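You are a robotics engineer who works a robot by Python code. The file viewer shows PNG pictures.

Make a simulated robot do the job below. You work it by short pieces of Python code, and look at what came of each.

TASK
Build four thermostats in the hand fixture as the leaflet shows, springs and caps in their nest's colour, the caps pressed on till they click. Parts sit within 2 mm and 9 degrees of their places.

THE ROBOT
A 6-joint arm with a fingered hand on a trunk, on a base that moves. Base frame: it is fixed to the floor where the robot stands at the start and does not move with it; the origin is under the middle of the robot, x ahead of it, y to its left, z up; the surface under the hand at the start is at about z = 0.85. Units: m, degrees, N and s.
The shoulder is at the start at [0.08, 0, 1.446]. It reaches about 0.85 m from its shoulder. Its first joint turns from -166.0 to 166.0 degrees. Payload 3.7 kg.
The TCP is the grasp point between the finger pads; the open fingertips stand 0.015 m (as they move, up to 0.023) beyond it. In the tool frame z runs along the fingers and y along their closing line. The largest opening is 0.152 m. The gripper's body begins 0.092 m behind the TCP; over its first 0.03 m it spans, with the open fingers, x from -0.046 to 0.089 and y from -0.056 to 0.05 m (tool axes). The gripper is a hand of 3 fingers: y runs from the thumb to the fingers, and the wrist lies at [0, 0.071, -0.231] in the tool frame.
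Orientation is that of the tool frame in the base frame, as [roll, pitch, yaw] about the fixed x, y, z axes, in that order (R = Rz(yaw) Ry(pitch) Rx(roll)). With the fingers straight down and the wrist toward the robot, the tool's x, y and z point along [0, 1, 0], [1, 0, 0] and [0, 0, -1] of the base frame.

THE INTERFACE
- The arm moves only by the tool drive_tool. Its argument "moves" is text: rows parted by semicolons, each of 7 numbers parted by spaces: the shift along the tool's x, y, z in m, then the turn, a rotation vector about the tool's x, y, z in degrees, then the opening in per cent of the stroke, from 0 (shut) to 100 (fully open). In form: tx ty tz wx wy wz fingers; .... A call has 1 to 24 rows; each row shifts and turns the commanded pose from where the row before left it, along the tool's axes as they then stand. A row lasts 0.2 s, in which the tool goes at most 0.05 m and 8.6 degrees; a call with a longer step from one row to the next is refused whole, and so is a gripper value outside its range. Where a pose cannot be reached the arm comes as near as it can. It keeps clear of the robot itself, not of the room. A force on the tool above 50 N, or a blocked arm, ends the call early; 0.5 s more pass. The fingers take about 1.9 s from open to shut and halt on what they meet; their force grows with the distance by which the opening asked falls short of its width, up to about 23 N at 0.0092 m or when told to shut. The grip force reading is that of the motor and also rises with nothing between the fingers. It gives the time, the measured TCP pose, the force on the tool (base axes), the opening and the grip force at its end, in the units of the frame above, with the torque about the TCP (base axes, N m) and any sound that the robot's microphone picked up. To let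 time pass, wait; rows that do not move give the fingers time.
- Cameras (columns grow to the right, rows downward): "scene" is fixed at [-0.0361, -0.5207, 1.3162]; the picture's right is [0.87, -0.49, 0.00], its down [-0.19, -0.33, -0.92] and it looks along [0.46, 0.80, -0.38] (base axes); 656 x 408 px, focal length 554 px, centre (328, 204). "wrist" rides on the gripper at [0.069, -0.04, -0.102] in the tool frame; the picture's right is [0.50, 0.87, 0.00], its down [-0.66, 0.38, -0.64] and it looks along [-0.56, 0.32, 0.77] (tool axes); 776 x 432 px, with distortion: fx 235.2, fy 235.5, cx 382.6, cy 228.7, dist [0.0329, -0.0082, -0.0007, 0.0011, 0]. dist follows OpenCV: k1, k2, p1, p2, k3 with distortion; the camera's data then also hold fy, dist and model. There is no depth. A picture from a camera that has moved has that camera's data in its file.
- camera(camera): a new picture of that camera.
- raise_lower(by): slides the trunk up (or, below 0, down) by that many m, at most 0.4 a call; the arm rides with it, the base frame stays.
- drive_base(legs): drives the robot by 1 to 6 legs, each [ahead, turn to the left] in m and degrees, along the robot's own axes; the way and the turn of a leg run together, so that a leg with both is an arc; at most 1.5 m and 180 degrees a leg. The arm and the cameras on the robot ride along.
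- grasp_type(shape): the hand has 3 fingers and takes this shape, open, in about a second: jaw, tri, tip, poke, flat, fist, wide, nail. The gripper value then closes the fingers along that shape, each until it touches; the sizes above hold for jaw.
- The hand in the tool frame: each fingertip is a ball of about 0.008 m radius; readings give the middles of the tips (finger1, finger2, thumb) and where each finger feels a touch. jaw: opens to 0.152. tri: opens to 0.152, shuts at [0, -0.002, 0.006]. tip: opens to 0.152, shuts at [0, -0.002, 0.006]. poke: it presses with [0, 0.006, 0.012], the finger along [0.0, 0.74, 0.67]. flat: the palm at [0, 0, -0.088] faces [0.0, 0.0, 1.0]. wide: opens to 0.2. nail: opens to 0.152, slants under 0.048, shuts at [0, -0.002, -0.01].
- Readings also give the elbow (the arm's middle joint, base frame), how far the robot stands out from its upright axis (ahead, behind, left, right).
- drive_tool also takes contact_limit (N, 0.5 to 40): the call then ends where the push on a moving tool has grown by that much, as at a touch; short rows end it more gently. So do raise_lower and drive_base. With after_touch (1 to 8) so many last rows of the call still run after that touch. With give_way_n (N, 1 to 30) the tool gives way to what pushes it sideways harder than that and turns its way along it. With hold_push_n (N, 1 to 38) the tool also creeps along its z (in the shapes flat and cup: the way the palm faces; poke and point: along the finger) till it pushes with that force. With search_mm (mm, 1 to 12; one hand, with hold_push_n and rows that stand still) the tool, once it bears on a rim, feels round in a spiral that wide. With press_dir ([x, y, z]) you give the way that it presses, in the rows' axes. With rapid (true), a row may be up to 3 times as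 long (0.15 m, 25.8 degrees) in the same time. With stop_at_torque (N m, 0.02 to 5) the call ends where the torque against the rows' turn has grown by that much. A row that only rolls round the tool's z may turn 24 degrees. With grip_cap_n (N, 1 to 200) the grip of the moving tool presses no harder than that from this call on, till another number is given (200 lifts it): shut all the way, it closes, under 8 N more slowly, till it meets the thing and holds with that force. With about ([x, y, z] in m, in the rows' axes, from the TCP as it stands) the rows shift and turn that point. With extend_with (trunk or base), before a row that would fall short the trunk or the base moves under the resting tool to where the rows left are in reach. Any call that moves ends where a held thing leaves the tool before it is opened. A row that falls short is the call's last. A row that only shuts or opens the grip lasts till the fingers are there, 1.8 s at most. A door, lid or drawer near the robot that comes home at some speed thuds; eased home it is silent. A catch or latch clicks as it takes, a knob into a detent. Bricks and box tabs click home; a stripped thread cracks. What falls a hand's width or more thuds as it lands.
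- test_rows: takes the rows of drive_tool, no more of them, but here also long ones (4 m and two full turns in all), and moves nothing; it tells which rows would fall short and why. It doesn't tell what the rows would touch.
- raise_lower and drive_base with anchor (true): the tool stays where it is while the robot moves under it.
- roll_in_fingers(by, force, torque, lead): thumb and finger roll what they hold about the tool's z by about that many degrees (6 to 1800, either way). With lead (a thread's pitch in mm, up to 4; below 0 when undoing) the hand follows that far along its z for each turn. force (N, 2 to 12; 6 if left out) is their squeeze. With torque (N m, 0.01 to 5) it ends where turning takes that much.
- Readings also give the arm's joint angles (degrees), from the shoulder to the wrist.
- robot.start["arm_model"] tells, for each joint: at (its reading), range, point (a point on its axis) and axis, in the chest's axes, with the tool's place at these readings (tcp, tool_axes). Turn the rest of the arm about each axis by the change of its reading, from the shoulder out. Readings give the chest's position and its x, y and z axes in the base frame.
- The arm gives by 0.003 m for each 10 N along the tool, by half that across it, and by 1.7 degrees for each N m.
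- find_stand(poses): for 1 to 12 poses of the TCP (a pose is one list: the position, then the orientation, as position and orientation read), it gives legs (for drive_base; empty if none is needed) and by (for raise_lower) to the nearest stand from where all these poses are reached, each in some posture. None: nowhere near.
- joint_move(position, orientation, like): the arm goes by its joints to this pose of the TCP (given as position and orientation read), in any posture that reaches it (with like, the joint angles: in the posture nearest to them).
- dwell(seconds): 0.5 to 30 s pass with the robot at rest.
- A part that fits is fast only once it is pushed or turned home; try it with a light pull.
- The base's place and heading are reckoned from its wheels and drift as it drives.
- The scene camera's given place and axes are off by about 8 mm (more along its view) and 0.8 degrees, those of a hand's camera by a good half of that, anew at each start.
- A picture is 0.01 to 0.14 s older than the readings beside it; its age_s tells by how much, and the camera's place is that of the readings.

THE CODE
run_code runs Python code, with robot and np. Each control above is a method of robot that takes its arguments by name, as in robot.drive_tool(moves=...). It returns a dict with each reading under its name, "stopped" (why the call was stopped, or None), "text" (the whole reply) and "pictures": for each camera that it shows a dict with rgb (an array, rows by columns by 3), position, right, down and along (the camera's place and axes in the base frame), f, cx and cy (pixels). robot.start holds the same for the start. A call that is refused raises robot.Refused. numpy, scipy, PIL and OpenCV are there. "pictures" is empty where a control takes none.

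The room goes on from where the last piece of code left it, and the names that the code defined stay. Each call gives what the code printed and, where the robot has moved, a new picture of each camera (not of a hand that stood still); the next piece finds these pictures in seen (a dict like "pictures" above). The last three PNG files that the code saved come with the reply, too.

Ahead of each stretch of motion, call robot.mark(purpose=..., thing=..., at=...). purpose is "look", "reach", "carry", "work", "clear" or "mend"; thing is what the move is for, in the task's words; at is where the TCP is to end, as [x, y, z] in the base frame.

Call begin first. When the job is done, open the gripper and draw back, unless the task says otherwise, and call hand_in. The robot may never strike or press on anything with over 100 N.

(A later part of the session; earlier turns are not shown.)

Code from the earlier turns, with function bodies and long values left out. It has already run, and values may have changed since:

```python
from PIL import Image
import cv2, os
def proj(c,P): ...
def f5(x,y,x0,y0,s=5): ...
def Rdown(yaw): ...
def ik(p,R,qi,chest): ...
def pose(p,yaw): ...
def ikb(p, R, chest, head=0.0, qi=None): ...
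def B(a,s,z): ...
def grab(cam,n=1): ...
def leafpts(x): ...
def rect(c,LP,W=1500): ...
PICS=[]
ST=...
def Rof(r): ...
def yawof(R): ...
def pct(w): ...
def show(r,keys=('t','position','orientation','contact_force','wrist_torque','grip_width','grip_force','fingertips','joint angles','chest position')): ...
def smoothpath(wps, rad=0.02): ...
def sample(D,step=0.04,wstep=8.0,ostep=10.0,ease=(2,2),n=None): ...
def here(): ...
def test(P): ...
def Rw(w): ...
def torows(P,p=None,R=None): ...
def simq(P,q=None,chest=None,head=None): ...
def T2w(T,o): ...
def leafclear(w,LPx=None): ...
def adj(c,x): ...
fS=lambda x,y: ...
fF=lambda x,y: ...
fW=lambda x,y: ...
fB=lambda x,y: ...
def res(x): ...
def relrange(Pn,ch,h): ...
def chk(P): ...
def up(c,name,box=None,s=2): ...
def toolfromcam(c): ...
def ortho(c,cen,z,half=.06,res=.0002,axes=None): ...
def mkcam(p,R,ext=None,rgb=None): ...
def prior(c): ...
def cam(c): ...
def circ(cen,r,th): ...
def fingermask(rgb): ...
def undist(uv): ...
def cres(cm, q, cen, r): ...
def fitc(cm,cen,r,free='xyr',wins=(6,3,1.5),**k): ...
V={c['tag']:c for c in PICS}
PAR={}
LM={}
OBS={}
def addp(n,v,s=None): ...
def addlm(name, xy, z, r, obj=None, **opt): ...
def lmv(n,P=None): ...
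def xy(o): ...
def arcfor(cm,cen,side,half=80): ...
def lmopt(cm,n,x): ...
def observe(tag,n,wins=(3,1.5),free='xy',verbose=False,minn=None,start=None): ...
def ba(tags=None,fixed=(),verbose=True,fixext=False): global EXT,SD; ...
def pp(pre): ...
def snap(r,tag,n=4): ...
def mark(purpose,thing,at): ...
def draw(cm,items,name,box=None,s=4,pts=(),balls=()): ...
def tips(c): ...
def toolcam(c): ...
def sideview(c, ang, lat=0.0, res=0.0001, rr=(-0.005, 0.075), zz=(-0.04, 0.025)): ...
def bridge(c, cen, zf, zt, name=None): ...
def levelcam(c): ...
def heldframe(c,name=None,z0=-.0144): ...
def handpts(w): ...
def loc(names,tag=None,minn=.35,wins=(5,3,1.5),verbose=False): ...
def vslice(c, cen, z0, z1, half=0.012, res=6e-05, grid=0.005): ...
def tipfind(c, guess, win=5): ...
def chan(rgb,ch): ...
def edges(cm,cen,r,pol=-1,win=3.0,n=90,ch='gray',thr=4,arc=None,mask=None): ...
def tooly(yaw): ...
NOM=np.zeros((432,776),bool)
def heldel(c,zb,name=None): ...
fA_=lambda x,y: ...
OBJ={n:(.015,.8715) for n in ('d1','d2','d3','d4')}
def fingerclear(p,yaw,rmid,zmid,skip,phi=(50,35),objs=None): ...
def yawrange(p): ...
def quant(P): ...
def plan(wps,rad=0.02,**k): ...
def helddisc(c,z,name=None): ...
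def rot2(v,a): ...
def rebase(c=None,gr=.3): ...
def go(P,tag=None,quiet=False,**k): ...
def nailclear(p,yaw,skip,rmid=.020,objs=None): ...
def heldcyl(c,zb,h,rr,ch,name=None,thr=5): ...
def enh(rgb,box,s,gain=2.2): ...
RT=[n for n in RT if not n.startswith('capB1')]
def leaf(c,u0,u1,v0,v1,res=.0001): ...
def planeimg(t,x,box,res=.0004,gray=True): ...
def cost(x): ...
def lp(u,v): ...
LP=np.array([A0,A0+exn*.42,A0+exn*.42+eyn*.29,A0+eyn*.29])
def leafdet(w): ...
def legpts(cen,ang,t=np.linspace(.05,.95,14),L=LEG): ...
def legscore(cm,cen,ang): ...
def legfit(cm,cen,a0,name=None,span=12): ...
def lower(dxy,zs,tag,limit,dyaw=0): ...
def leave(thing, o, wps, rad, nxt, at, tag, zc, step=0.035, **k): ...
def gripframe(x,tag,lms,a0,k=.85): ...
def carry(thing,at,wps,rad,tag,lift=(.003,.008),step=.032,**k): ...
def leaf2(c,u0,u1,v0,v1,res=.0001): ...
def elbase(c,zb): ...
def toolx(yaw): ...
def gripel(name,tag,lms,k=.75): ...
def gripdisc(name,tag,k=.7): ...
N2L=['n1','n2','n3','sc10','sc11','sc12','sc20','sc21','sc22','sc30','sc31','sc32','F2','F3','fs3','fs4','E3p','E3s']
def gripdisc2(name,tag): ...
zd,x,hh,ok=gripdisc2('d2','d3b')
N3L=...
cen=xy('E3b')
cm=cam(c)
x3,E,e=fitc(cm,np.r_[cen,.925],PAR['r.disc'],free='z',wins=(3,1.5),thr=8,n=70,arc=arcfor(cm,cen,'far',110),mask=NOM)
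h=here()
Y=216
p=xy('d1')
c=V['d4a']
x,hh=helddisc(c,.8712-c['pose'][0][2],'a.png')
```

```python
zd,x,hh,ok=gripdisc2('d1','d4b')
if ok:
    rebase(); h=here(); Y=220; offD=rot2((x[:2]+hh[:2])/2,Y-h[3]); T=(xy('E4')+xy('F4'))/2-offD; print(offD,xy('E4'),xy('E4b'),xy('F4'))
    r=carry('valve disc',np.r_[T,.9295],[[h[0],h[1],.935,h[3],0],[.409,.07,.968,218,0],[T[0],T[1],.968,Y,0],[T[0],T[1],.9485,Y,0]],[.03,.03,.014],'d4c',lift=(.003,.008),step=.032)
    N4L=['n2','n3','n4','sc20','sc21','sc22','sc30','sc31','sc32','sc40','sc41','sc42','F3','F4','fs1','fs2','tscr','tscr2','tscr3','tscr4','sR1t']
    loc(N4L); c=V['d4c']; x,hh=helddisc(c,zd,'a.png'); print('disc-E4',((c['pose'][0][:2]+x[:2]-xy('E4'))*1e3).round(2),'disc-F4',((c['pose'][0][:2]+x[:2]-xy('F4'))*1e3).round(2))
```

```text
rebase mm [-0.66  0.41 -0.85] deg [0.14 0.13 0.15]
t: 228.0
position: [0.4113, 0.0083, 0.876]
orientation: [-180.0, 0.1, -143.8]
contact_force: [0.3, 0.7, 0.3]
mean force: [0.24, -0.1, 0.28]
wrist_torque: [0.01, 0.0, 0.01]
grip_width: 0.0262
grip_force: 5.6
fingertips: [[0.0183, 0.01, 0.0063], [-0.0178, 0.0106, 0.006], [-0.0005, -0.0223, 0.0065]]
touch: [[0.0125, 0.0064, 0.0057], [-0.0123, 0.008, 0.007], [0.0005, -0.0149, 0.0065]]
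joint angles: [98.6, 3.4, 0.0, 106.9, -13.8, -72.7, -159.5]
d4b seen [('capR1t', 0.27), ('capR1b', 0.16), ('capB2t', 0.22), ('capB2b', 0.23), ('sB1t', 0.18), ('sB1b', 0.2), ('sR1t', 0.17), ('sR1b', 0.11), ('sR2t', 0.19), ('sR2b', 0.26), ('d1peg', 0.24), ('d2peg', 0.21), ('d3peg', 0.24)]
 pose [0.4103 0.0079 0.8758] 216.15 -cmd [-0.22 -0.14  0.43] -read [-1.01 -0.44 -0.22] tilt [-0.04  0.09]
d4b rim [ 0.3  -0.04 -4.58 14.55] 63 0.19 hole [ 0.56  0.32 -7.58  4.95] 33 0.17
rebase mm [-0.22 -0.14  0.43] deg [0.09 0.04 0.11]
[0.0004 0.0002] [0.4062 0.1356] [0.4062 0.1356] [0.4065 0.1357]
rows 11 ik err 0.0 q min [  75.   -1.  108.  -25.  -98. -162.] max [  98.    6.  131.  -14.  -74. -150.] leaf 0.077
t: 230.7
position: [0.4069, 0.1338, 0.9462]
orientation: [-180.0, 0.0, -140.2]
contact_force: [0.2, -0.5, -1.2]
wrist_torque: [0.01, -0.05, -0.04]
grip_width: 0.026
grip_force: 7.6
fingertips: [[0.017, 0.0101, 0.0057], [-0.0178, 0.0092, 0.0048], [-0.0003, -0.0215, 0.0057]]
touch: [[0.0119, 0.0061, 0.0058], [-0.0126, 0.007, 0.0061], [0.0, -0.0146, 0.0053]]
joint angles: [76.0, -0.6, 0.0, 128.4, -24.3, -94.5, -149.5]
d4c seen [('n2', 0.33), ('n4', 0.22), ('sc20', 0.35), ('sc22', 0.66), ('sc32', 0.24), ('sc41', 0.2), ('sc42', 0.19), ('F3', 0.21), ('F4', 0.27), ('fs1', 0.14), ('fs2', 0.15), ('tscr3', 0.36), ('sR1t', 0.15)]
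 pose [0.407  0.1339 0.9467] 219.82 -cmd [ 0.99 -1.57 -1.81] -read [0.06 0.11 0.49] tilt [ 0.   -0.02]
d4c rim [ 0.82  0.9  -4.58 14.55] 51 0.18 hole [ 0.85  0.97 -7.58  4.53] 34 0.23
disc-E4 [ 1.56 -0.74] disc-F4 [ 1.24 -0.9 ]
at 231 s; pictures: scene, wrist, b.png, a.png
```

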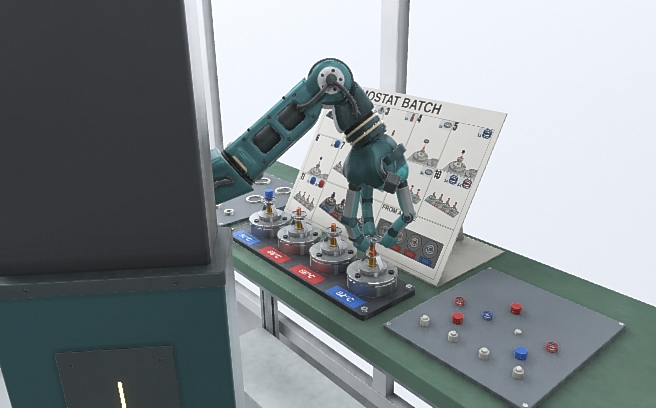

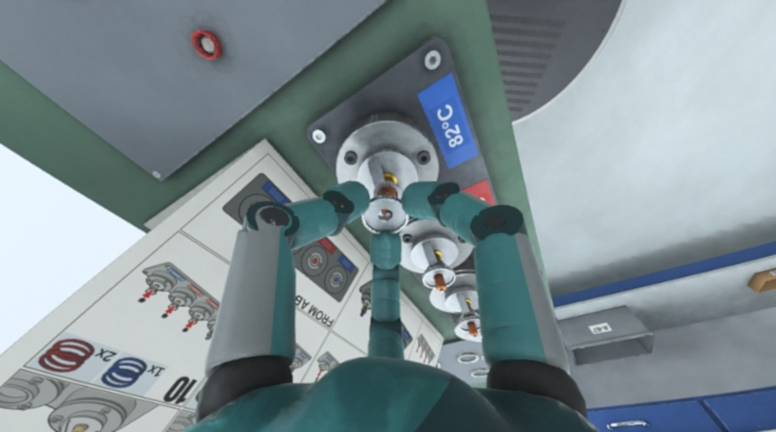

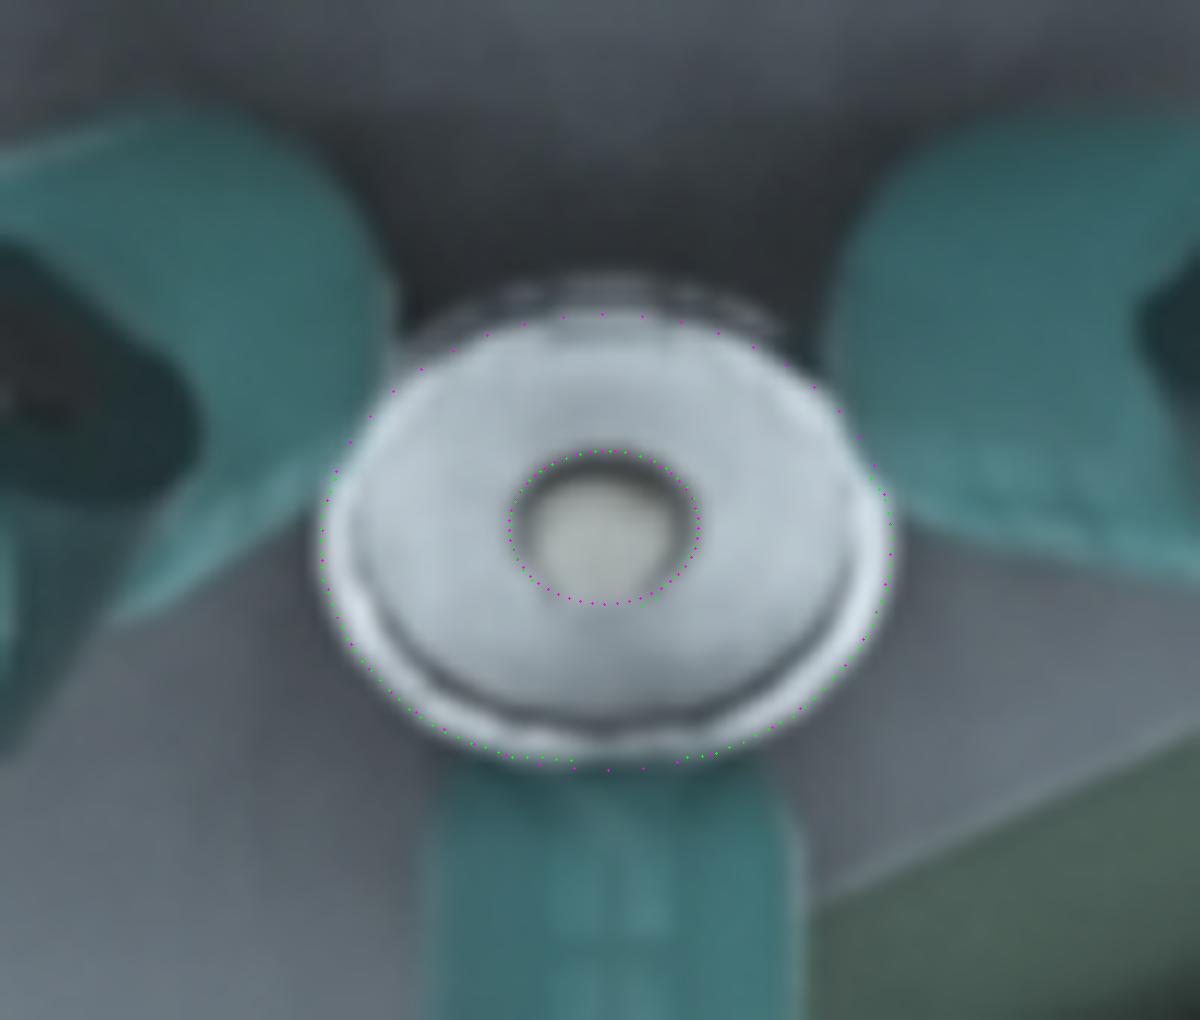

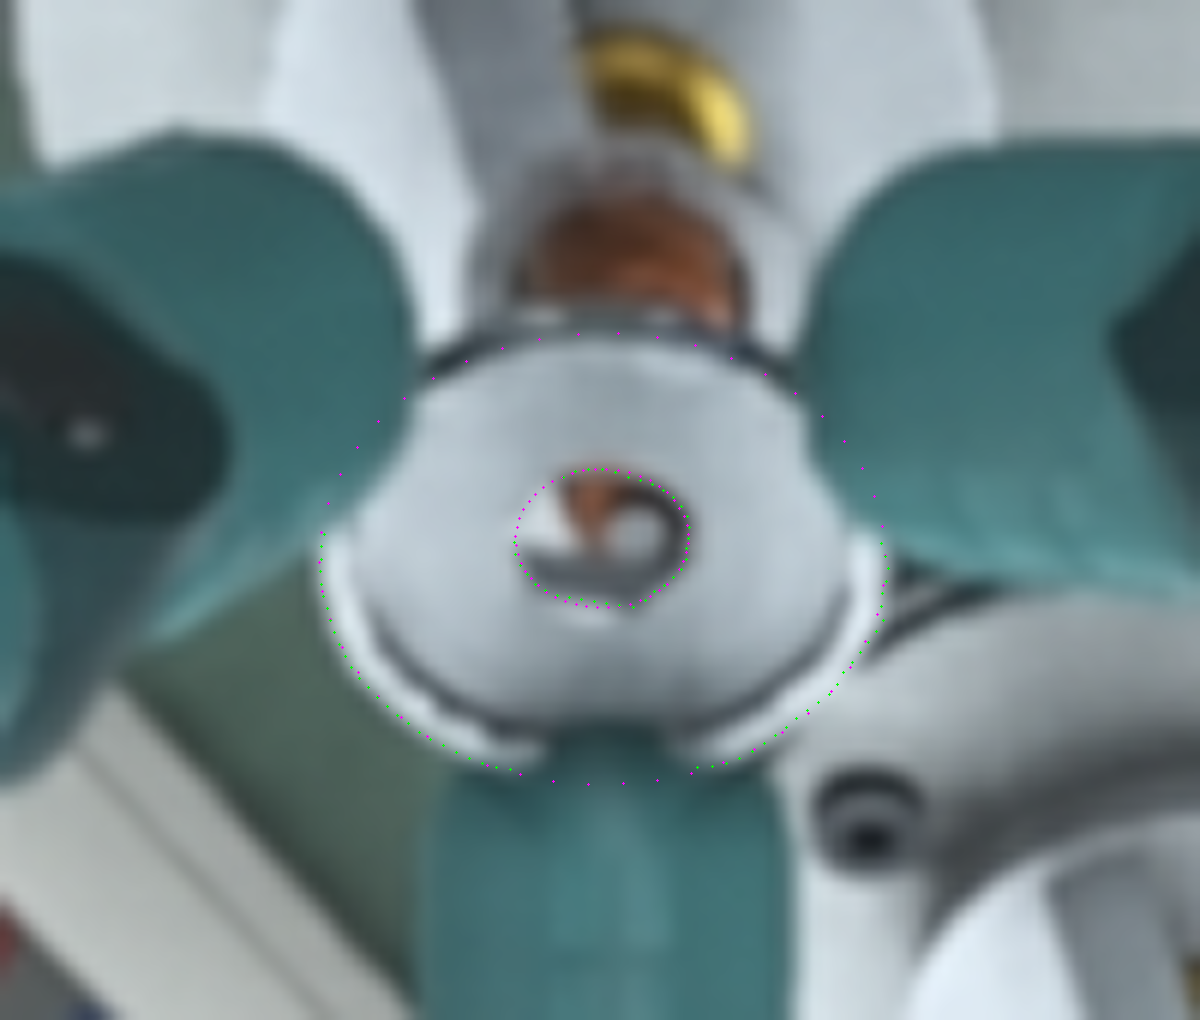

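```python
rebase()
r=lower((-.0012,.0005),(.9462,.944,.942,.9395,.9365,.9335,.931,.9295,.928,.9265),'d4d',2.5)
loc(N4L); c=V['d4d']; cen=xy('E4b'); cm=cam(c)
x3,E,e=fitc(cm,np.r_[cen,.925],PAR['r.disc'],free='z',wins=(3,1.5),thr=8,n=70,arc=arcfor(cm,cen,'far',110),mask=NOM); print('rim',x3)
Image.fromarray(np.hstack([vslice(V['d3d'],xy('E3b'),.90,.945,half=.018),vslice(c,cen,.90,.945,half=.018)])).save('a.png')
```

```text
rebase mm [ 0.99 -1.57 -1.81] deg [-0.02 -0.   -0.18]
t: 233.2
position: [0.4062, 0.1352, 0.9295]
orientation: [-180.0, 0.1, -140.2]
contact_force: [1.1, 0.3, 1.8]
wrist_torque: [0.01, -0.01, 0.03]
grip_width: 0.0264
grip_force: 6.8
fingertips: [[0.017, 0.0101, 0.0057], [-0.0178, 0.0092, 0.0048], [0.0004, -0.0194, 0.0067]]
touch: [[0.011, 0.0059, 0.0063], [-0.0124, 0.0071, 0.0068], [-0.0013, -0.0148, 0.0052]]
joint angles: [75.7, -2.5, 0.0, 125.9, -24.4, -90.6, -147.5]
d4d seen [('n3', 0.26), ('n4', 0.29), ('sc22', 0.3), ('sc31', 0.27), ('sc32', 0.2), ('sc41', 0.18), ('sc42', 0.18), ('F3', 0.16), ('F4', 0.31), ('fs1', 0.08), ('fs2', 0.12), ('tscr3', 0.2), ('sR1t', 0.15)]
 pose [0.4054 0.1355 0.9287] 219.79 -cmd [-0.36  1.11  2.2 ] -read [-0.8   0.32 -0.8 ] tilt [0.08 0.07]
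rim [0.4062 0.1355 0.926  0.0146]
at 233 s; pictures: scene, wrist, a.png
```

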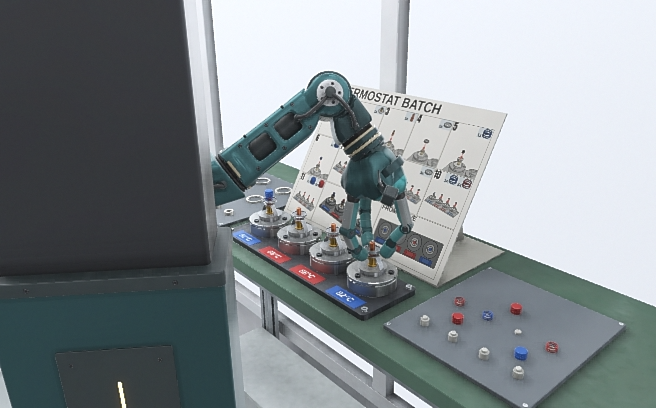

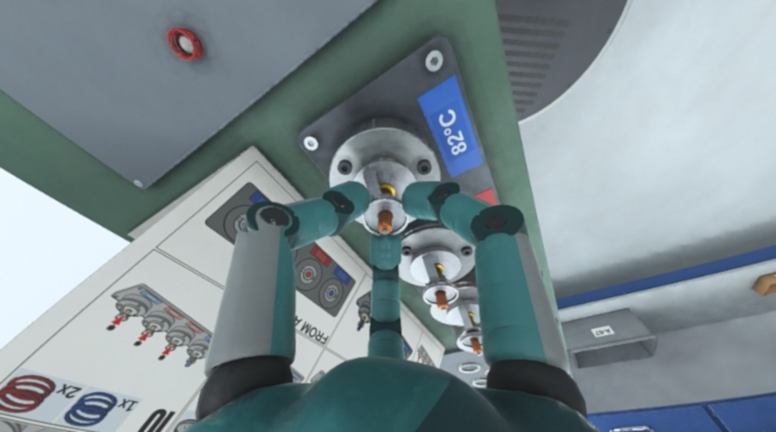

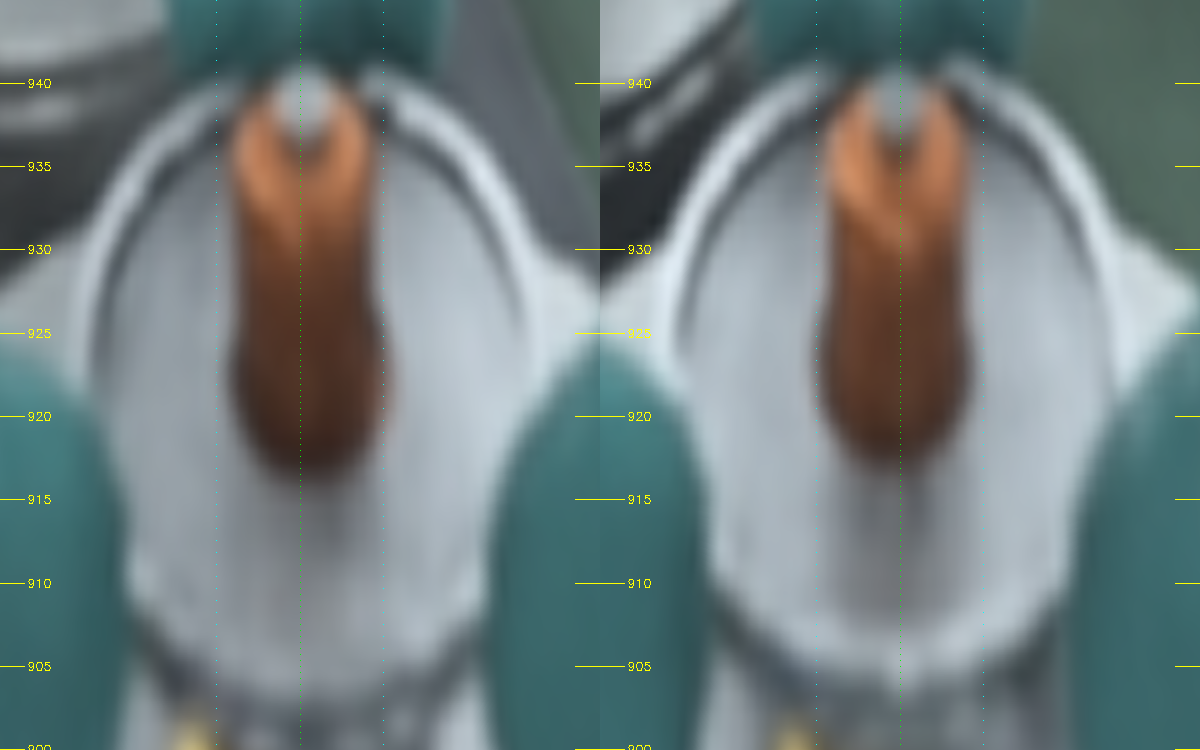

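```python
for t in ('s1a','s1b','s1c','s1d','s1f','s1g','c1a','c1b','c1d'):
    c=V[t]; print(t,c['pose'][0],yawof(c['pose'][1]).round(1),c['r']['contact_force'],c['r']['grip_width'],c['r']['grip_force'],c['r']['fingertips'],c['r'].get('touch'))
print(OBJ)
O=dict(OBJ)
for d in ('sR2','sR1','sB1','capR1','capR2','capB2'):
    p=xy(d); print(d,p.round(4),np.round(yawrange(np.r_[p,.857])))
    print('   ',[(y,float(round(nailclear(p,y,d,objs=O)[0]*1e3,1)),nailclear(p,y,d,objs=O)[1]) for y in range(160,236,6)])
    O.pop(d)
    if d[0]=='s': O[d+'peg']=(.0037,.864)
print([ (k,xy(k).round(4)) for k in ('sR1peg','sR2peg','sB1peg','sB2peg','d4peg','d1peg') if k+'.x' in PAR])
```

```text
s1a [ 0.5104 -0.0782  0.9141] 212.2 [0.5, 0.0, -0.3] 0.1503 0.2 [[0.0727, 0.042, 0.0054], [-0.0727, 0.0417, 0.0063], [0.0002, -0.0839, 0.0059]] None
s1b [ 0.5073 -0.0758  0.8812] 212.2 [0.2, 0.3, -0.6] 0.0262 4.8 [[0.0159, 0.009, -0.0108], [-0.0165, 0.0107, -0.0108], [0.0004, -0.0218, -0.0113]] None
s1c [ 0.5091 -0.0777  0.8563] 215.0 [0.5, -0.8, 1.0] 0.0237 0.0 [[0.0179, 0.0101, -0.0099], [-0.0182, 0.0096, -0.0096], [-0.0002, -0.0199, -0.01]] None
s1d [ 0.508  -0.0759  0.8564] 215.0 [-0.1, -0.1, 2.6] 0.0115 0.9 [[0.0133, 0.0073, -0.0105], [-0.0133, 0.0069, -0.0104], [0.0004, -0.0131, -0.0099]] [[0.0092, 0.005, -0.0073], [-0.0086, 0.004, -0.0084], [0.0001, -0.0074, -0.0081]]
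s1f [0.3541 0.4166 0.947 ] 258.1 [0.5, 0.5, 0.6] 0.0087 3.7 [[0.0105, 0.0062, -0.0102], [-0.0112, 0.0063, -0.0109], [-0.0001, -0.0118, -0.009]] [[0.0053, 0.003, -0.0066], [-0.0068, 0.0026, -0.0059], [0.0014, -0.0086, -0.0027]]
s1g [0.3551 0.4172 0.9265] 258.3 [-0.6, -0.1, -0.4] 0.0088 3.9 [[0.0101, 0.0056, -0.011], [-0.0111, 0.0066, -0.0099], [-0.0001, -0.0118, -0.009]] [[0.005, 0.0025, -0.0073], [-0.0065, 0.0022, -0.0053], [0.0009, -0.0078, -0.0039]]
c1a [ 0.5941 -0.0283  0.8671] 193.0 [0.0, -0.1, 0.1] 0.0247 0.1 [[0.018, 0.01, -0.0093], [-0.0175, 0.0101, -0.0099], [0.0008, -0.0215, -0.01]] None
c1b [ 0.592  -0.0293  0.8576] 193.0 [-0.3, 0.1, 0.7] 0.013 7.2 [[0.0118, 0.0068, -0.0109], [-0.0116, 0.0073, -0.01], [-0.0003, -0.014, -0.0114]] [[0.0072, 0.0036, -0.0103], [-0.006, 0.0038, -0.0093], [-0.0002, -0.0076, -0.0112]]
c1d [0.3552 0.419  0.9397] 258.1 [-0.7, 0.2, 0.4] 0.0128 7.1 [[0.0118, 0.0068, -0.0109], [-0.0119, 0.0062, -0.0109], [-0.0003, -0.014, -0.0114]] [[0.0073, 0.0038, -0.0101], [-0.0064, 0.0033, -0.0105], [-0.0003, -0.0081, -0.0099]]
{'capR1': (0.0078, 0.8688), 'capR2': (0.0078, 0.8688), 'capB2': (0.0078, 0.8688), 'sB1': (0.0072, 0.8672), 'sR1': (0.0072, 0.8672), 'sR2': (0.0072, 0.8672), 'd4peg': (0.007, 0.8705), 'sB2peg': (0.0037, 0.864), 'd3peg': (0.007, 0.8705), 'd2peg': (0.007, 0.8705), 'd1peg': (0.007, 0.8705)}
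sR2 [ 0.5172 -0.1257] [164. 219.]
    [(160, 11.1, 'capB2'), (166, 7.1, 'capB2'), (172, 3.1, 'capB2'), (178, -0.8, 'capB2'), (184, -4.0, 'capB2'), (190, -5.4, 'capB2'), (196, -5.7, 'capB2'), (202, -5.5, 'capB2'), (208, -4.5, 'capB2'), (214, -1.7, 'capB2'), (220, 2.1, 'capB2'), (226, 6.1, 'capB2'), (232, 6.4, 'sB2peg')]
sR1 [0.4898 0.0219] [151. 231.]
    [(160, 4.2, 'capR2'), (166, 5.3, 'sB1'), (172, 1.5, 'sB1'), (178, -1.5, 'sB1'), (184, -3.2, 'sB1'), (190, -3.6, 'sB1'), (196, -3.3, 'sB1'), (202, -1.9, 'sB1'), (208, 0.9, 'sB1'), (214, 4.5, 'sB1'), (220, 8.5, 'sB1'), (226, 6.0, 'capR2'), (232, 2.0, 'capR2')]
sB1 [ 0.499  -0.0272] [146. 226.]
    [(160, 1.5, 'capR1'), (166, 2.8, 'capR2'), (172, -1.1, 'capR2'), (178, -4.2, 'capR2'), (184, -5.6, 'capR2'), (190, -5.9, 'capR2'), (196, -5.7, 'capR2'), (202, -4.9, 'capR2'), (208, -2.3, 'capR2'), (214, 1.4, 'capR2'), (220, 5.3, 'capR2'), (226, 8.3, 'capR1'), (232, 4.2, 'capR1')]
capR1 [ 0.5462 -0.0373] [148. 228.]
    [(160, 12.3, 'sB2peg'), (166, 13.7, 'sB1peg'), (172, 9.9, 'sB1peg'), (178, 6.2, 'sB1peg'), (184, 3.1, 'sB1peg'), (190, 0.9, 'sB1peg'), (196, 0.0, 'sB1peg'), (202, 0.3, 'sB1peg'), (208, 1.7, 'sB1peg'), (214, 4.4, 'sB1peg'), (220, 7.8, 'sB1peg'), (226, 11.6, 'sB1peg'), (232, 11.9, 'sB2peg')]
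capR2 [ 0.4551 -0.0121] [145. 225.]
    [(160, 4.4, 'd1peg'), (166, 0.2, 'd1peg'), (172, -3.7, 'd1peg'), (178, -6.4, 'd1peg'), (184, -7.0, 'd1peg'), (190, -7.0, 'd1peg'), (196, -5.6, 'd1peg'), (202, -2.3, 'd1peg'), (208, 1.8, 'd1peg'), (214, 6.1, 'd1peg'), (220, 6.3, 'd2peg'), (226, 2.2, 'd2peg'), (232, -1.9, 'd2peg')]
capB2 [ 0.4709 -0.1148] [136. 216.]
    [(160, 0.4, 'd3peg'), (166, -3.6, 'd3peg'), (172, -6.4, 'd3peg'), (178, -7.1, 'd3peg'), (184, -7.0, 'd3peg'), (190, -5.9, 'd3peg'), (196, -2.7, 'd3peg'), (202, 1.4, 'd3peg'), (208, 4.9, 'sB2peg'), (214, 6.4, 'd4peg'), (220, 2.8, 'd4peg'), (226, -1.0, 'd4peg'), (232, -4.7, 'd4peg')]
[('sR1peg', array([0.4897, 0.0222])), ('sR2peg', array([ 0.5171, -0.1257])), ('sB1peg', array([ 0.4988, -0.0269])), ('sB2peg', array([ 0.5079, -0.0763])), ('d4peg', array([ 0.4386, -0.1404])), ('d1peg', array([0.4111, 0.0076]))]
at 233 s; pictures: none, as the robot has not moved
```

```python
r=ST['r']; ch=np.array(r['chest position'])
for n,yaw in (('sR2',160),('sR2',165),('sR1',163),('sB1',225),('capR1',224),('capR2',217),('capB2',212)):
    for z in (.856,.87,.92):
        q,e=ikb(np.r_[xy(n),z],Rdown(yaw),ch,65.6); print(n,yaw,z,q.round(0),round(e,2),round(leafclear(np.r_[xy(n),z,yaw,50]),3))
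for t in ('d4d','d4a','n4d'):
    cm=cam(V[t]); print(t,proj(cm,LP[1]), proj(cm,LP[1]*.7+LP[2]*.3))
ims=[]
for t in ('d4d','d4a'):
    cm=cam(V[t]); im=cm['rgb'].copy()
    for a,b in ((1,2),(0,1)):
        Pn=np.linspace(LP[a],LP[b],60); d=(Pn-cm['position']); good=(d@cm['along'])/np.linalg.norm(d,axis=1)>.4
        for p in proj(cm,Pn[good]) if good.any() else []:
            if np.all(np.abs(p)<2000): cv2.circle(im,(int(p[0]),int(p[1])),1,(255,0,0),-1)
    ims.append(im)
Image.fromarray(np.hstack(ims)).save('a.png')
```

```text
sR2 160 0.856 [100.  50.   0.  23. -42. -68. -90.] 0.0 0.124
sR2 160 0.87 [100.  47.   0.  33. -41. -74. -94.] 0.0 0.128
sR2 160 0.92 [ 100.   44.    0.   51.  -39.  -85. -104.] 0.0 0.146
sR2 165 0.856 [100.  46.   0.  31. -41. -68. -97.] 0.0 0.124
sR2 165 0.87 [ 100.   44.    0.   39.  -40.  -72. -100.] 0.0 0.129
sR2 165 0.92 [ 100.   42.    0.   54.  -38.  -83. -109.] 0.0 0.147
sR1 163 0.856 [ 85.  23.   0.  75. -40. -94. -97.] 0.0 0.036
sR1 163 0.87 [ 85.  23.   0.  78. -40. -96. -99.] 0.0 0.035
sR1 163 0.92 [  85.   24.    0.   86.  -41. -104. -106.] 0.0 0.046
sB1 225 0.856 [  97.   18.    0.   82.  -10.  -62. -165.] 0.0 0.043
sB1 225 0.87 [  97.   18.    0.   85.   -9.  -65. -166.] 0.0 0.044
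sB1 225 0.92 [  97.   20.    0.   94.   -9.  -75. -167.] 0.0 0.053
capR1 224 0.856 [  95.   27.    0.   68.  -13.  -57. -160.] 0.0 0.064
capR1 224 0.87 [  95.   27.    0.   71.  -12.  -60. -161.] 0.0 0.062
capR1 224 0.92 [  95.   28.    0.   81.  -11.  -70. -163.] 0.0 0.062
capR2 217 0.856 [  97.   11.    0.   93.  -15.  -67. -157.] 0.0 0.032
capR2 217 0.87 [  97.   11.    0.   96.  -14.  -69. -158.] 0.0 0.038
capR2 217 0.92 [  97.   13.    0.  104.  -14.  -79. -161.] 0.0 0.059
capB2 212 0.856 [ 107.   24.    0.   72.  -12.  -59. -161.] 0.0 0.132
capB2 212 0.87 [ 107.   24.    0.   75.  -12.  -62. -161.] 0.0 0.134
capB2 212 0.92 [ 107.   26.    0.   84.  -11.  -72. -164.] 0.0 0.143
d4d [[249.485  143.0976]] [[144.6595 231.2686]]
d4a [[331.3557 295.7852]] [[270.9838 402.3674]]
n4d [[236.5538 139.4506]] [[ 98.9533 236.7116]]
at 233 s; pictures: a.png
```

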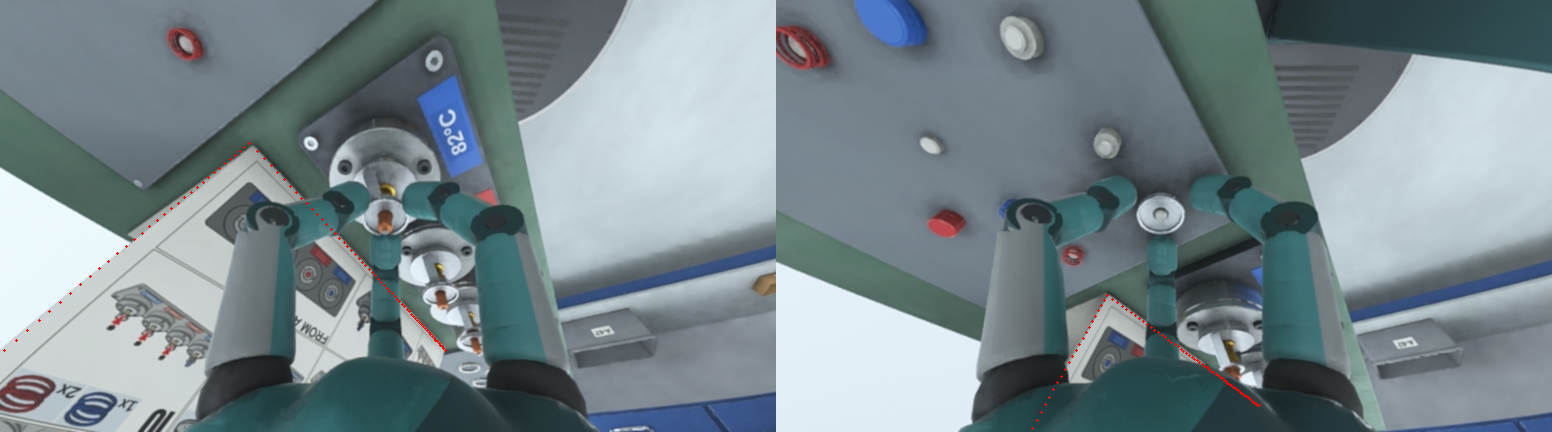

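```python
rebase(); ST['p'][2]-=.0006; h=here(); p=xy('sR2')
r=leave('valve disc',25,[[h[0],h[1],.968,h[3],25],[.43,.05,.966,208,42],[p[0]-.006,p[1]+.008,.912,171,100]],[.016,.04],'red spring',np.r_[p,.857],None,.968,step=.035)
r=robot.grasp_type(shape='nail'); ST['r']=r; ST['o']=100.; print(r['text'])
snap(r,'s2a'); loc(RT)
```

```text
rebase mm [-0.36  1.11  2.2 ] deg [ 0.07 -0.08 -0.16]
rows 12 ik err 0.0 q min [  75.   -2.   60.  -36.  -98. -152.] max [ 100.   38.  130.  -24.  -81. -115.] leaf 0.06
t 234.4 [0.4051, 0.1355, 0.9276] F [-1.2, -0.5, 0.6] w 0.0378 0.0 stopped None
t: 237.5
position: [0.5122, -0.1179, 0.9127]
orientation: [-179.8, -0.1, 170.8]
contact_force: [0.8, 0.0, -0.2]
wrist_torque: [0.01, 0.03, 0.0]
grip_width: 0.1403
grip_force: 0.0
fingertips: [[0.0715, 0.0421, 0.0069], [-0.0717, 0.0422, 0.0058], [-0.0002, -0.0819, 0.006]]
joint angles: [99.7, 38.3, 0.0, 59.5, -36.4, -80.6, -114.5]
t: 238.5
position: [0.5125, -0.1181, 0.9128]
orientation: [-179.8, -0.1, 170.9]
contact_force: [0.9, -0.5, 1.6]
wrist_torque: [0.05, -0.04, -0.02]
grip_width: 0.152
grip_force: 0.0
shape: nail
fingertips: [[0.0742, 0.0423, 0.0066], [-0.0729, 0.0418, 0.0061], [0.0, -0.0849, 0.0056]]
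joint angles: [99.6, 38.3, 0.0, 59.6, -36.4, -80.6, -114.5]
elbow: [0.3038, 0.0979, 1.1419]
trunk travel left (down, up): [-0.747, 0.093]
robot x, y, heading: [0.0723, 0.1652, 65.5]
stands out: [0.268, 0.268, 0.304, 0.587]
chest position: [0.073, 0.1613, 1.3865]
chest axes: [[0.4126, 0.9109, 0.0], [-0.9109, 0.4126, 0.0002], [0.0001, -0.0001, 1.0]]
s2a seen [('capR1t', 0.22), ('capR1b', 0.13), ('capB2t', 0.15), ('capB2b', 0.15), ('sB1t', 0.2), ('sB1b', 0.23), ('sR2t', 0.23), ('sR2b', 0.3), ('d1peg', 0.16), ('d2peg', 0.22), ('d3peg', 0.17), ('tscr', 0.23), ('tscr2', 0.1)]
 pose [ 0.5117 -0.1174  0.9118] 170.9 -cmd [ 0.51  0.32 -0.21] -read [-0.79  0.7  -1.01] tilt [-0.03 -0.13]
at 238 s; pictures: scene, wrist
```

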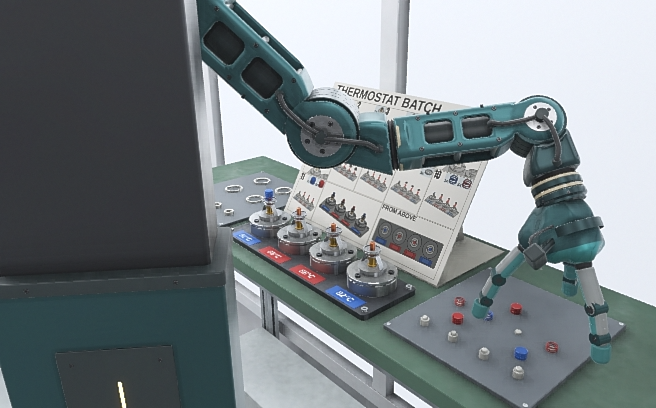

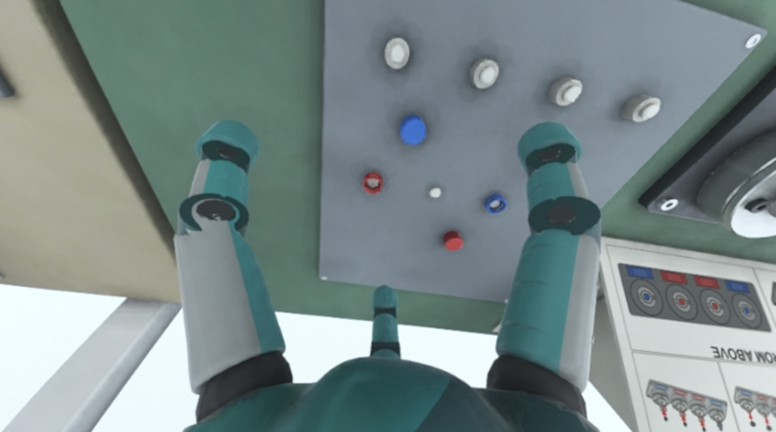

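```python
rebase(); p=xy('sR2'); Y=166.5
P=plan([[p[0],p[1],.897,Y,33],[p[0],p[1],.8685,Y,17]],rad=.004,step=.012,ostep=9.5,ease=(1,2)); print(P.round(4))
if chk(P):
    r=go(P,'s2b'); loc(RT); c=V['s2b']; print('part-TCP',((xy('sR2')-c['pose'][0][:2])*1e3).round(2)); up(c,'a.png',(300,140,470,290),6)
```

```text
rebase mm [ 0.51  0.32 -0.21] deg [-0.13  0.03 -0.1 ]
[[  0.5121  -0.118    0.9108 170.659   95.3313]
 [  0.5129  -0.1192   0.9087 170.036   85.9939]
 [  0.5136  -0.1203   0.9066 169.4129  76.6565]
 [  0.5144  -0.1215   0.9046 168.7899  67.3191]
 [  0.5152  -0.1227   0.9025 168.1669  57.9817]
 [  0.5159  -0.1238   0.9005 167.5438  48.6443]
 [  0.5167  -0.125    0.898  166.938   39.3068]
 [  0.5172  -0.1258   0.8921 166.5     30.2431]
 [  0.5172  -0.1258   0.8803 166.5     23.6215]
 [  0.5172  -0.1258   0.8724 166.5     19.2072]
 [  0.5172  -0.1258   0.8685 166.5     17.    ]]
rows 11 ik err 0.0 q min [ 100.   38.   40.  -39.  -81. -114.] max [ 100.   44.   59.  -36.  -72. -102.] leaf 0.129
t: 241.1
position: [0.5165, -0.1269, 0.8679]
orientation: [-180.0, -0.1, 166.5]
contact_force: [0.4, -0.1, 0.5]
wrist_torque: [0.01, -0.02, -0.02]
grip_width: 0.0291
grip_force: 3.3
fingertips: [[0.0194, 0.0112, -0.009], [-0.0189, 0.011, -0.0098], [-0.0004, -0.0237, -0.0102]]
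joint angles: [100.0, 44.2, 0.0, 38.6, -39.5, -71.3, -101.8]
s2b seen [('capR1t', 0.21), ('capR1b', 0.2), ('capR2t', 0.24), ('capR2b', 0.19), ('capB2t', 0.16), ('capB2b', 0.16), ('sR1t', 0.19), ('sR1b', 0.24), ('sR2t', 0.16), ('sR2b', 0.31), ('d1peg', 0.1), ('d2peg', 0.31), ('d3peg', 0.28), ('tscr2', 0.26)]
 pose [ 0.5163 -0.1271  0.8683] 166.51 -cmd [-0.89 -1.27 -0.17] -read [-0.15 -0.16  0.43] tilt [-0.14  0.02]
part-TCP [0.96 1.27]
at 241 s; pictures: scene, wrist, a.png
```

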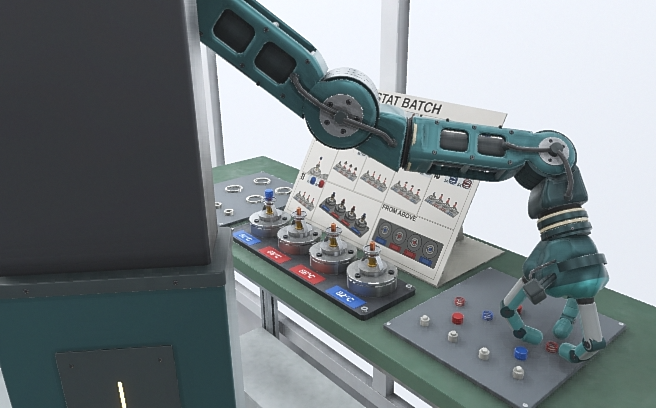

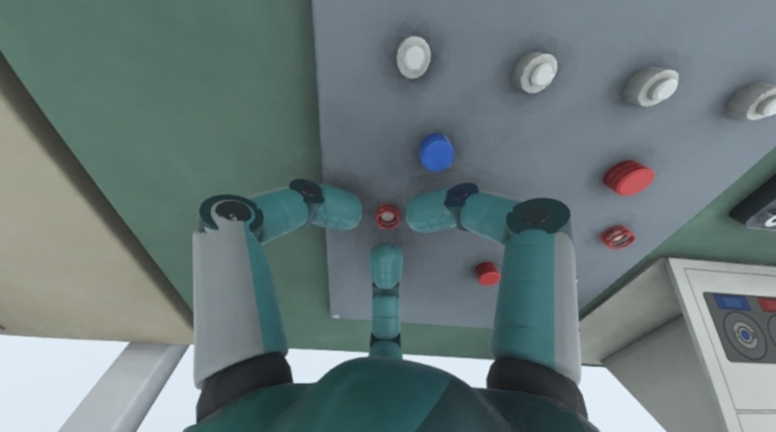

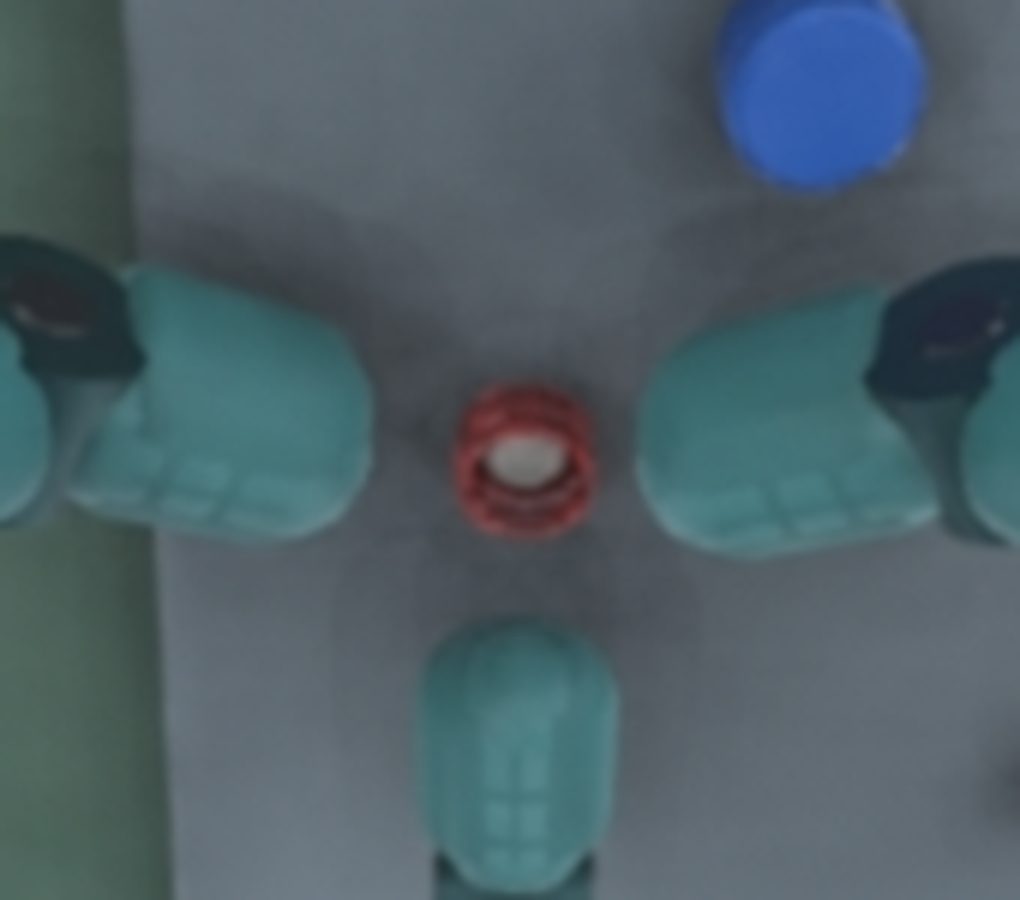

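```python
def naildown(name,tag,k=.75,zt=.8566):
    c=PICS[-1]; rebase(); h=here(); e=(xy(name)-h[:2])*k
    zs=np.linspace(h[2],zt,6)[1:]; zs[:-1]-=.0006
    r=lower(e,zs,tag,2.0); loc(RT); c=V[tag]; print('part-TCP',((xy(name)-c['pose'][0][:2])*1e3).round(2)); up(c,'a.png',(320,170,450,290),8); return r
r=naildown('sR2','s2c')
```

```text
rebase mm [-0.89 -1.27 -0.17] deg [0.02 0.14 0.01]
t: 242.5
position: [0.5171, -0.1238, 0.8553]
orientation: [-180.0, -0.1, 166.5]
contact_force: [-0.3, -0.3, 1.1]
wrist_torque: [0.0, 0.02, -0.03]
grip_width: 0.0262
grip_force: 0.0
fingertips: [[0.0176, 0.0113, -0.01], [-0.0176, 0.0099, -0.0101], [-0.0001, -0.0207, -0.0099]]
touch: [-, [-0.0174, 0.0102, -0.0023], -]
joint angles: [99.8, 45.8, 0.0, 32.5, -40.5, -68.0, -98.5]
s2c seen [('capR1t', 0.28), ('capR1b', 0.17), ('capR2t', 0.3), ('capR2b', 0.19), ('capB2t', 0.19), ('capB2b', 0.17), ('sR1t', 0.23), ('sR1b', 0.3), ('sR2t', 0.2), ('sR2b', 0.24), ('d2peg', 0.22), ('d3peg', 0.28), ('tscr2', 0.17)]
 pose [ 0.5176 -0.1247  0.8563] 166.5 -cmd [ 0.57  1.42 -0.29] -read [ 0.54 -0.89  1.01] tilt [-0.14  0.06]
part-TCP [-0.23 -1.05]
at 242 s; pictures: scene, wrist, a.png
```

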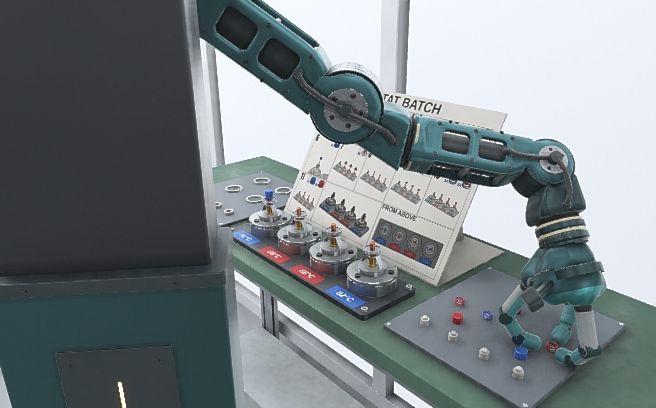

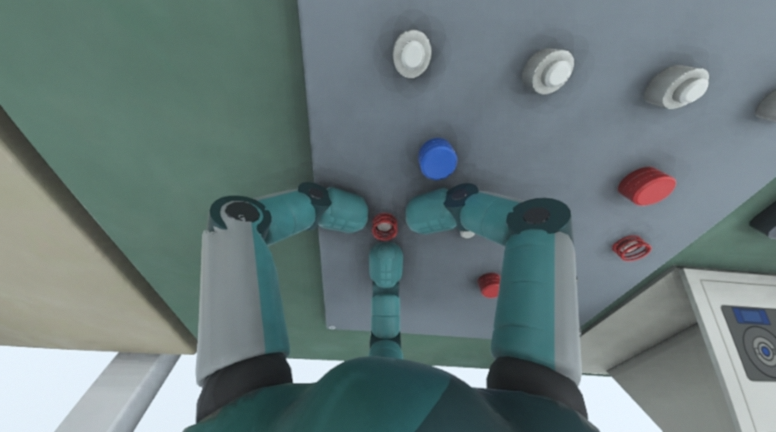

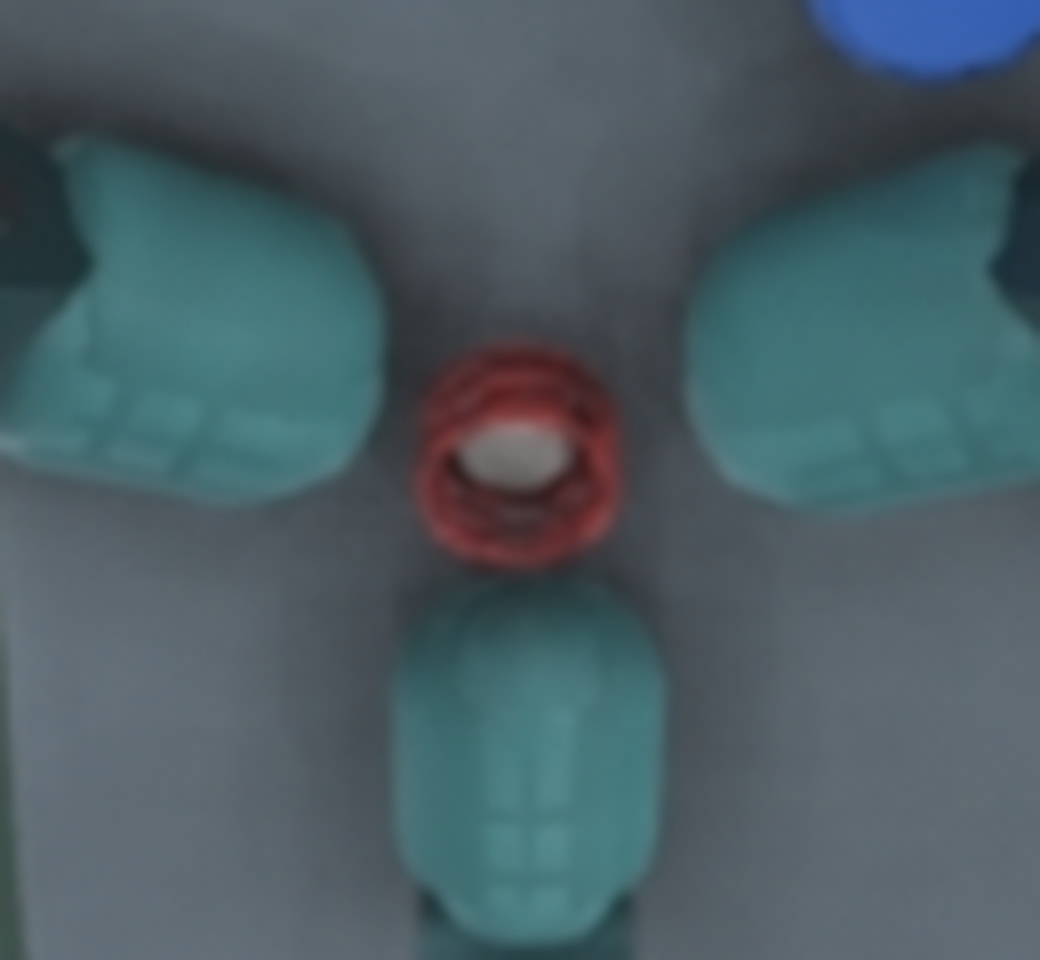

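```python
def gripnail(name,tag,cap,hgt,rr,k=.55,zt=None):
    c=PICS[-1]; rebase(); h=here(); e=(xy(name)-.0004*toolx(h[3])-h[:2]); w=list(h[:4]); rows=[]
    dz=0 if zt is None else (zt-h[2])*.8
    if np.linalg.norm(e)>.0007 or abs(dz)>.0004: w=[h[0]+k*e[0],h[1]+k*e[1],h[2]+dz,h[3]]; rows=[w+[h[4]]]
    r=go(np.array(rows+[w+[0]]*4),tag,grip_cap_n=cap)
    for s in 'tb': RT.remove(name+s)
    OBJ.pop(name)
    if name[0]=='s': OBJ[name+'peg']=(.0037,.864)
    loc(RT); c=V[tag]; zb=.8588-c['pose'][0][2]
    print('part-TCP',((xy(name)-c['pose'][0][:2])*1e3).round(2))
    x,b=heldcyl(c,zb,hgt,rr,CH[name],'b.png'); return zb,x,b
print(LM['sR2t'],LM['sB1t'],LM['capR1t'],LM['capB2t'])
CH={n:LM[n+'t']['opt']['ch'] for n in ('sR1','sR2','sB1','capR1','capR2','capB2')}
zb,x,b=gripnail('sR2','s2d',6,.0082,.007)
```

```text
{'k': ('sR2.x', 'sR2.y', 'z.sptop', 'r.sp'), 'opt': {'side': 'far', 'n': 24, 'ch': 'red', 'thr': 6}} {'k': ('sB1.x', 'sB1.y', 'z.sptop', 'r.sp'), 'opt': {'side': 'far', 'n': 24, 'ch': 'blue', 'thr': 6}} {'k': ('capR1.x', 'capR1.y', 'z.captop', 'r.cap'), 'opt': {'side': 'far', 'n': 24, 'ch': 'red', 'thr': 10}} {'k': ('capB2.x', 'capB2.y', 'z.captop', 'r.cap'), 'opt': {'side': 'far', 'n': 24, 'ch': 'blue', 'thr': 10}}
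rebase mm [ 0.57  1.42 -0.29] deg [ 0.06  0.14 -0.  ]
t: 243.7
position: [0.5169, -0.1256, 0.855]
orientation: [-180.0, -0.2, 166.5]
contact_force: [0.3, 0.6, 1.5]
mean force: [-0.01, 0.1, 0.65]
wrist_torque: [0.01, -0.04, -0.01]
grip_width: 0.0119
grip_force: 6.2
fingertips: [[0.0126, 0.0069, -0.0109], [-0.0108, 0.0063, -0.0114], [0.0009, -0.0136, -0.0096]]
touch: [[0.0074, 0.0017, -0.0095], [-0.0054, 0.0036, -0.0094], [0.0, -0.0071, -0.0106]]
joint angles: [99.9, 45.9, 0.0, 32.4, -40.5, -67.9, -98.6]
s2d seen [('capR1b', 0.26), ('capR2t', 0.29), ('capR2b', 0.19), ('capB2t', 0.16), ('capB2b', 0.29), ('sB1t', 0.2), ('sR1t', 0.23), ('sR1b', 0.35), ('d2peg', 0.16), ('d3peg', 0.23), ('tscr2', 0.26)]
 pose [ 0.5173 -0.1255  0.8563] 166.49 -cmd [-0.43 -0.21 -0.04] -read [0.4  0.07 1.27] tilt [-0.14  0.09]
part-TCP [ 0.11 -0.21]
s2d top [-0.94 -0.2  10.73  7.  ] 26 0.29 foot [-1.23 -0.33  2.53  7.  ] 16 0.14
at 244 s; pictures: scene, wrist, b.png
```

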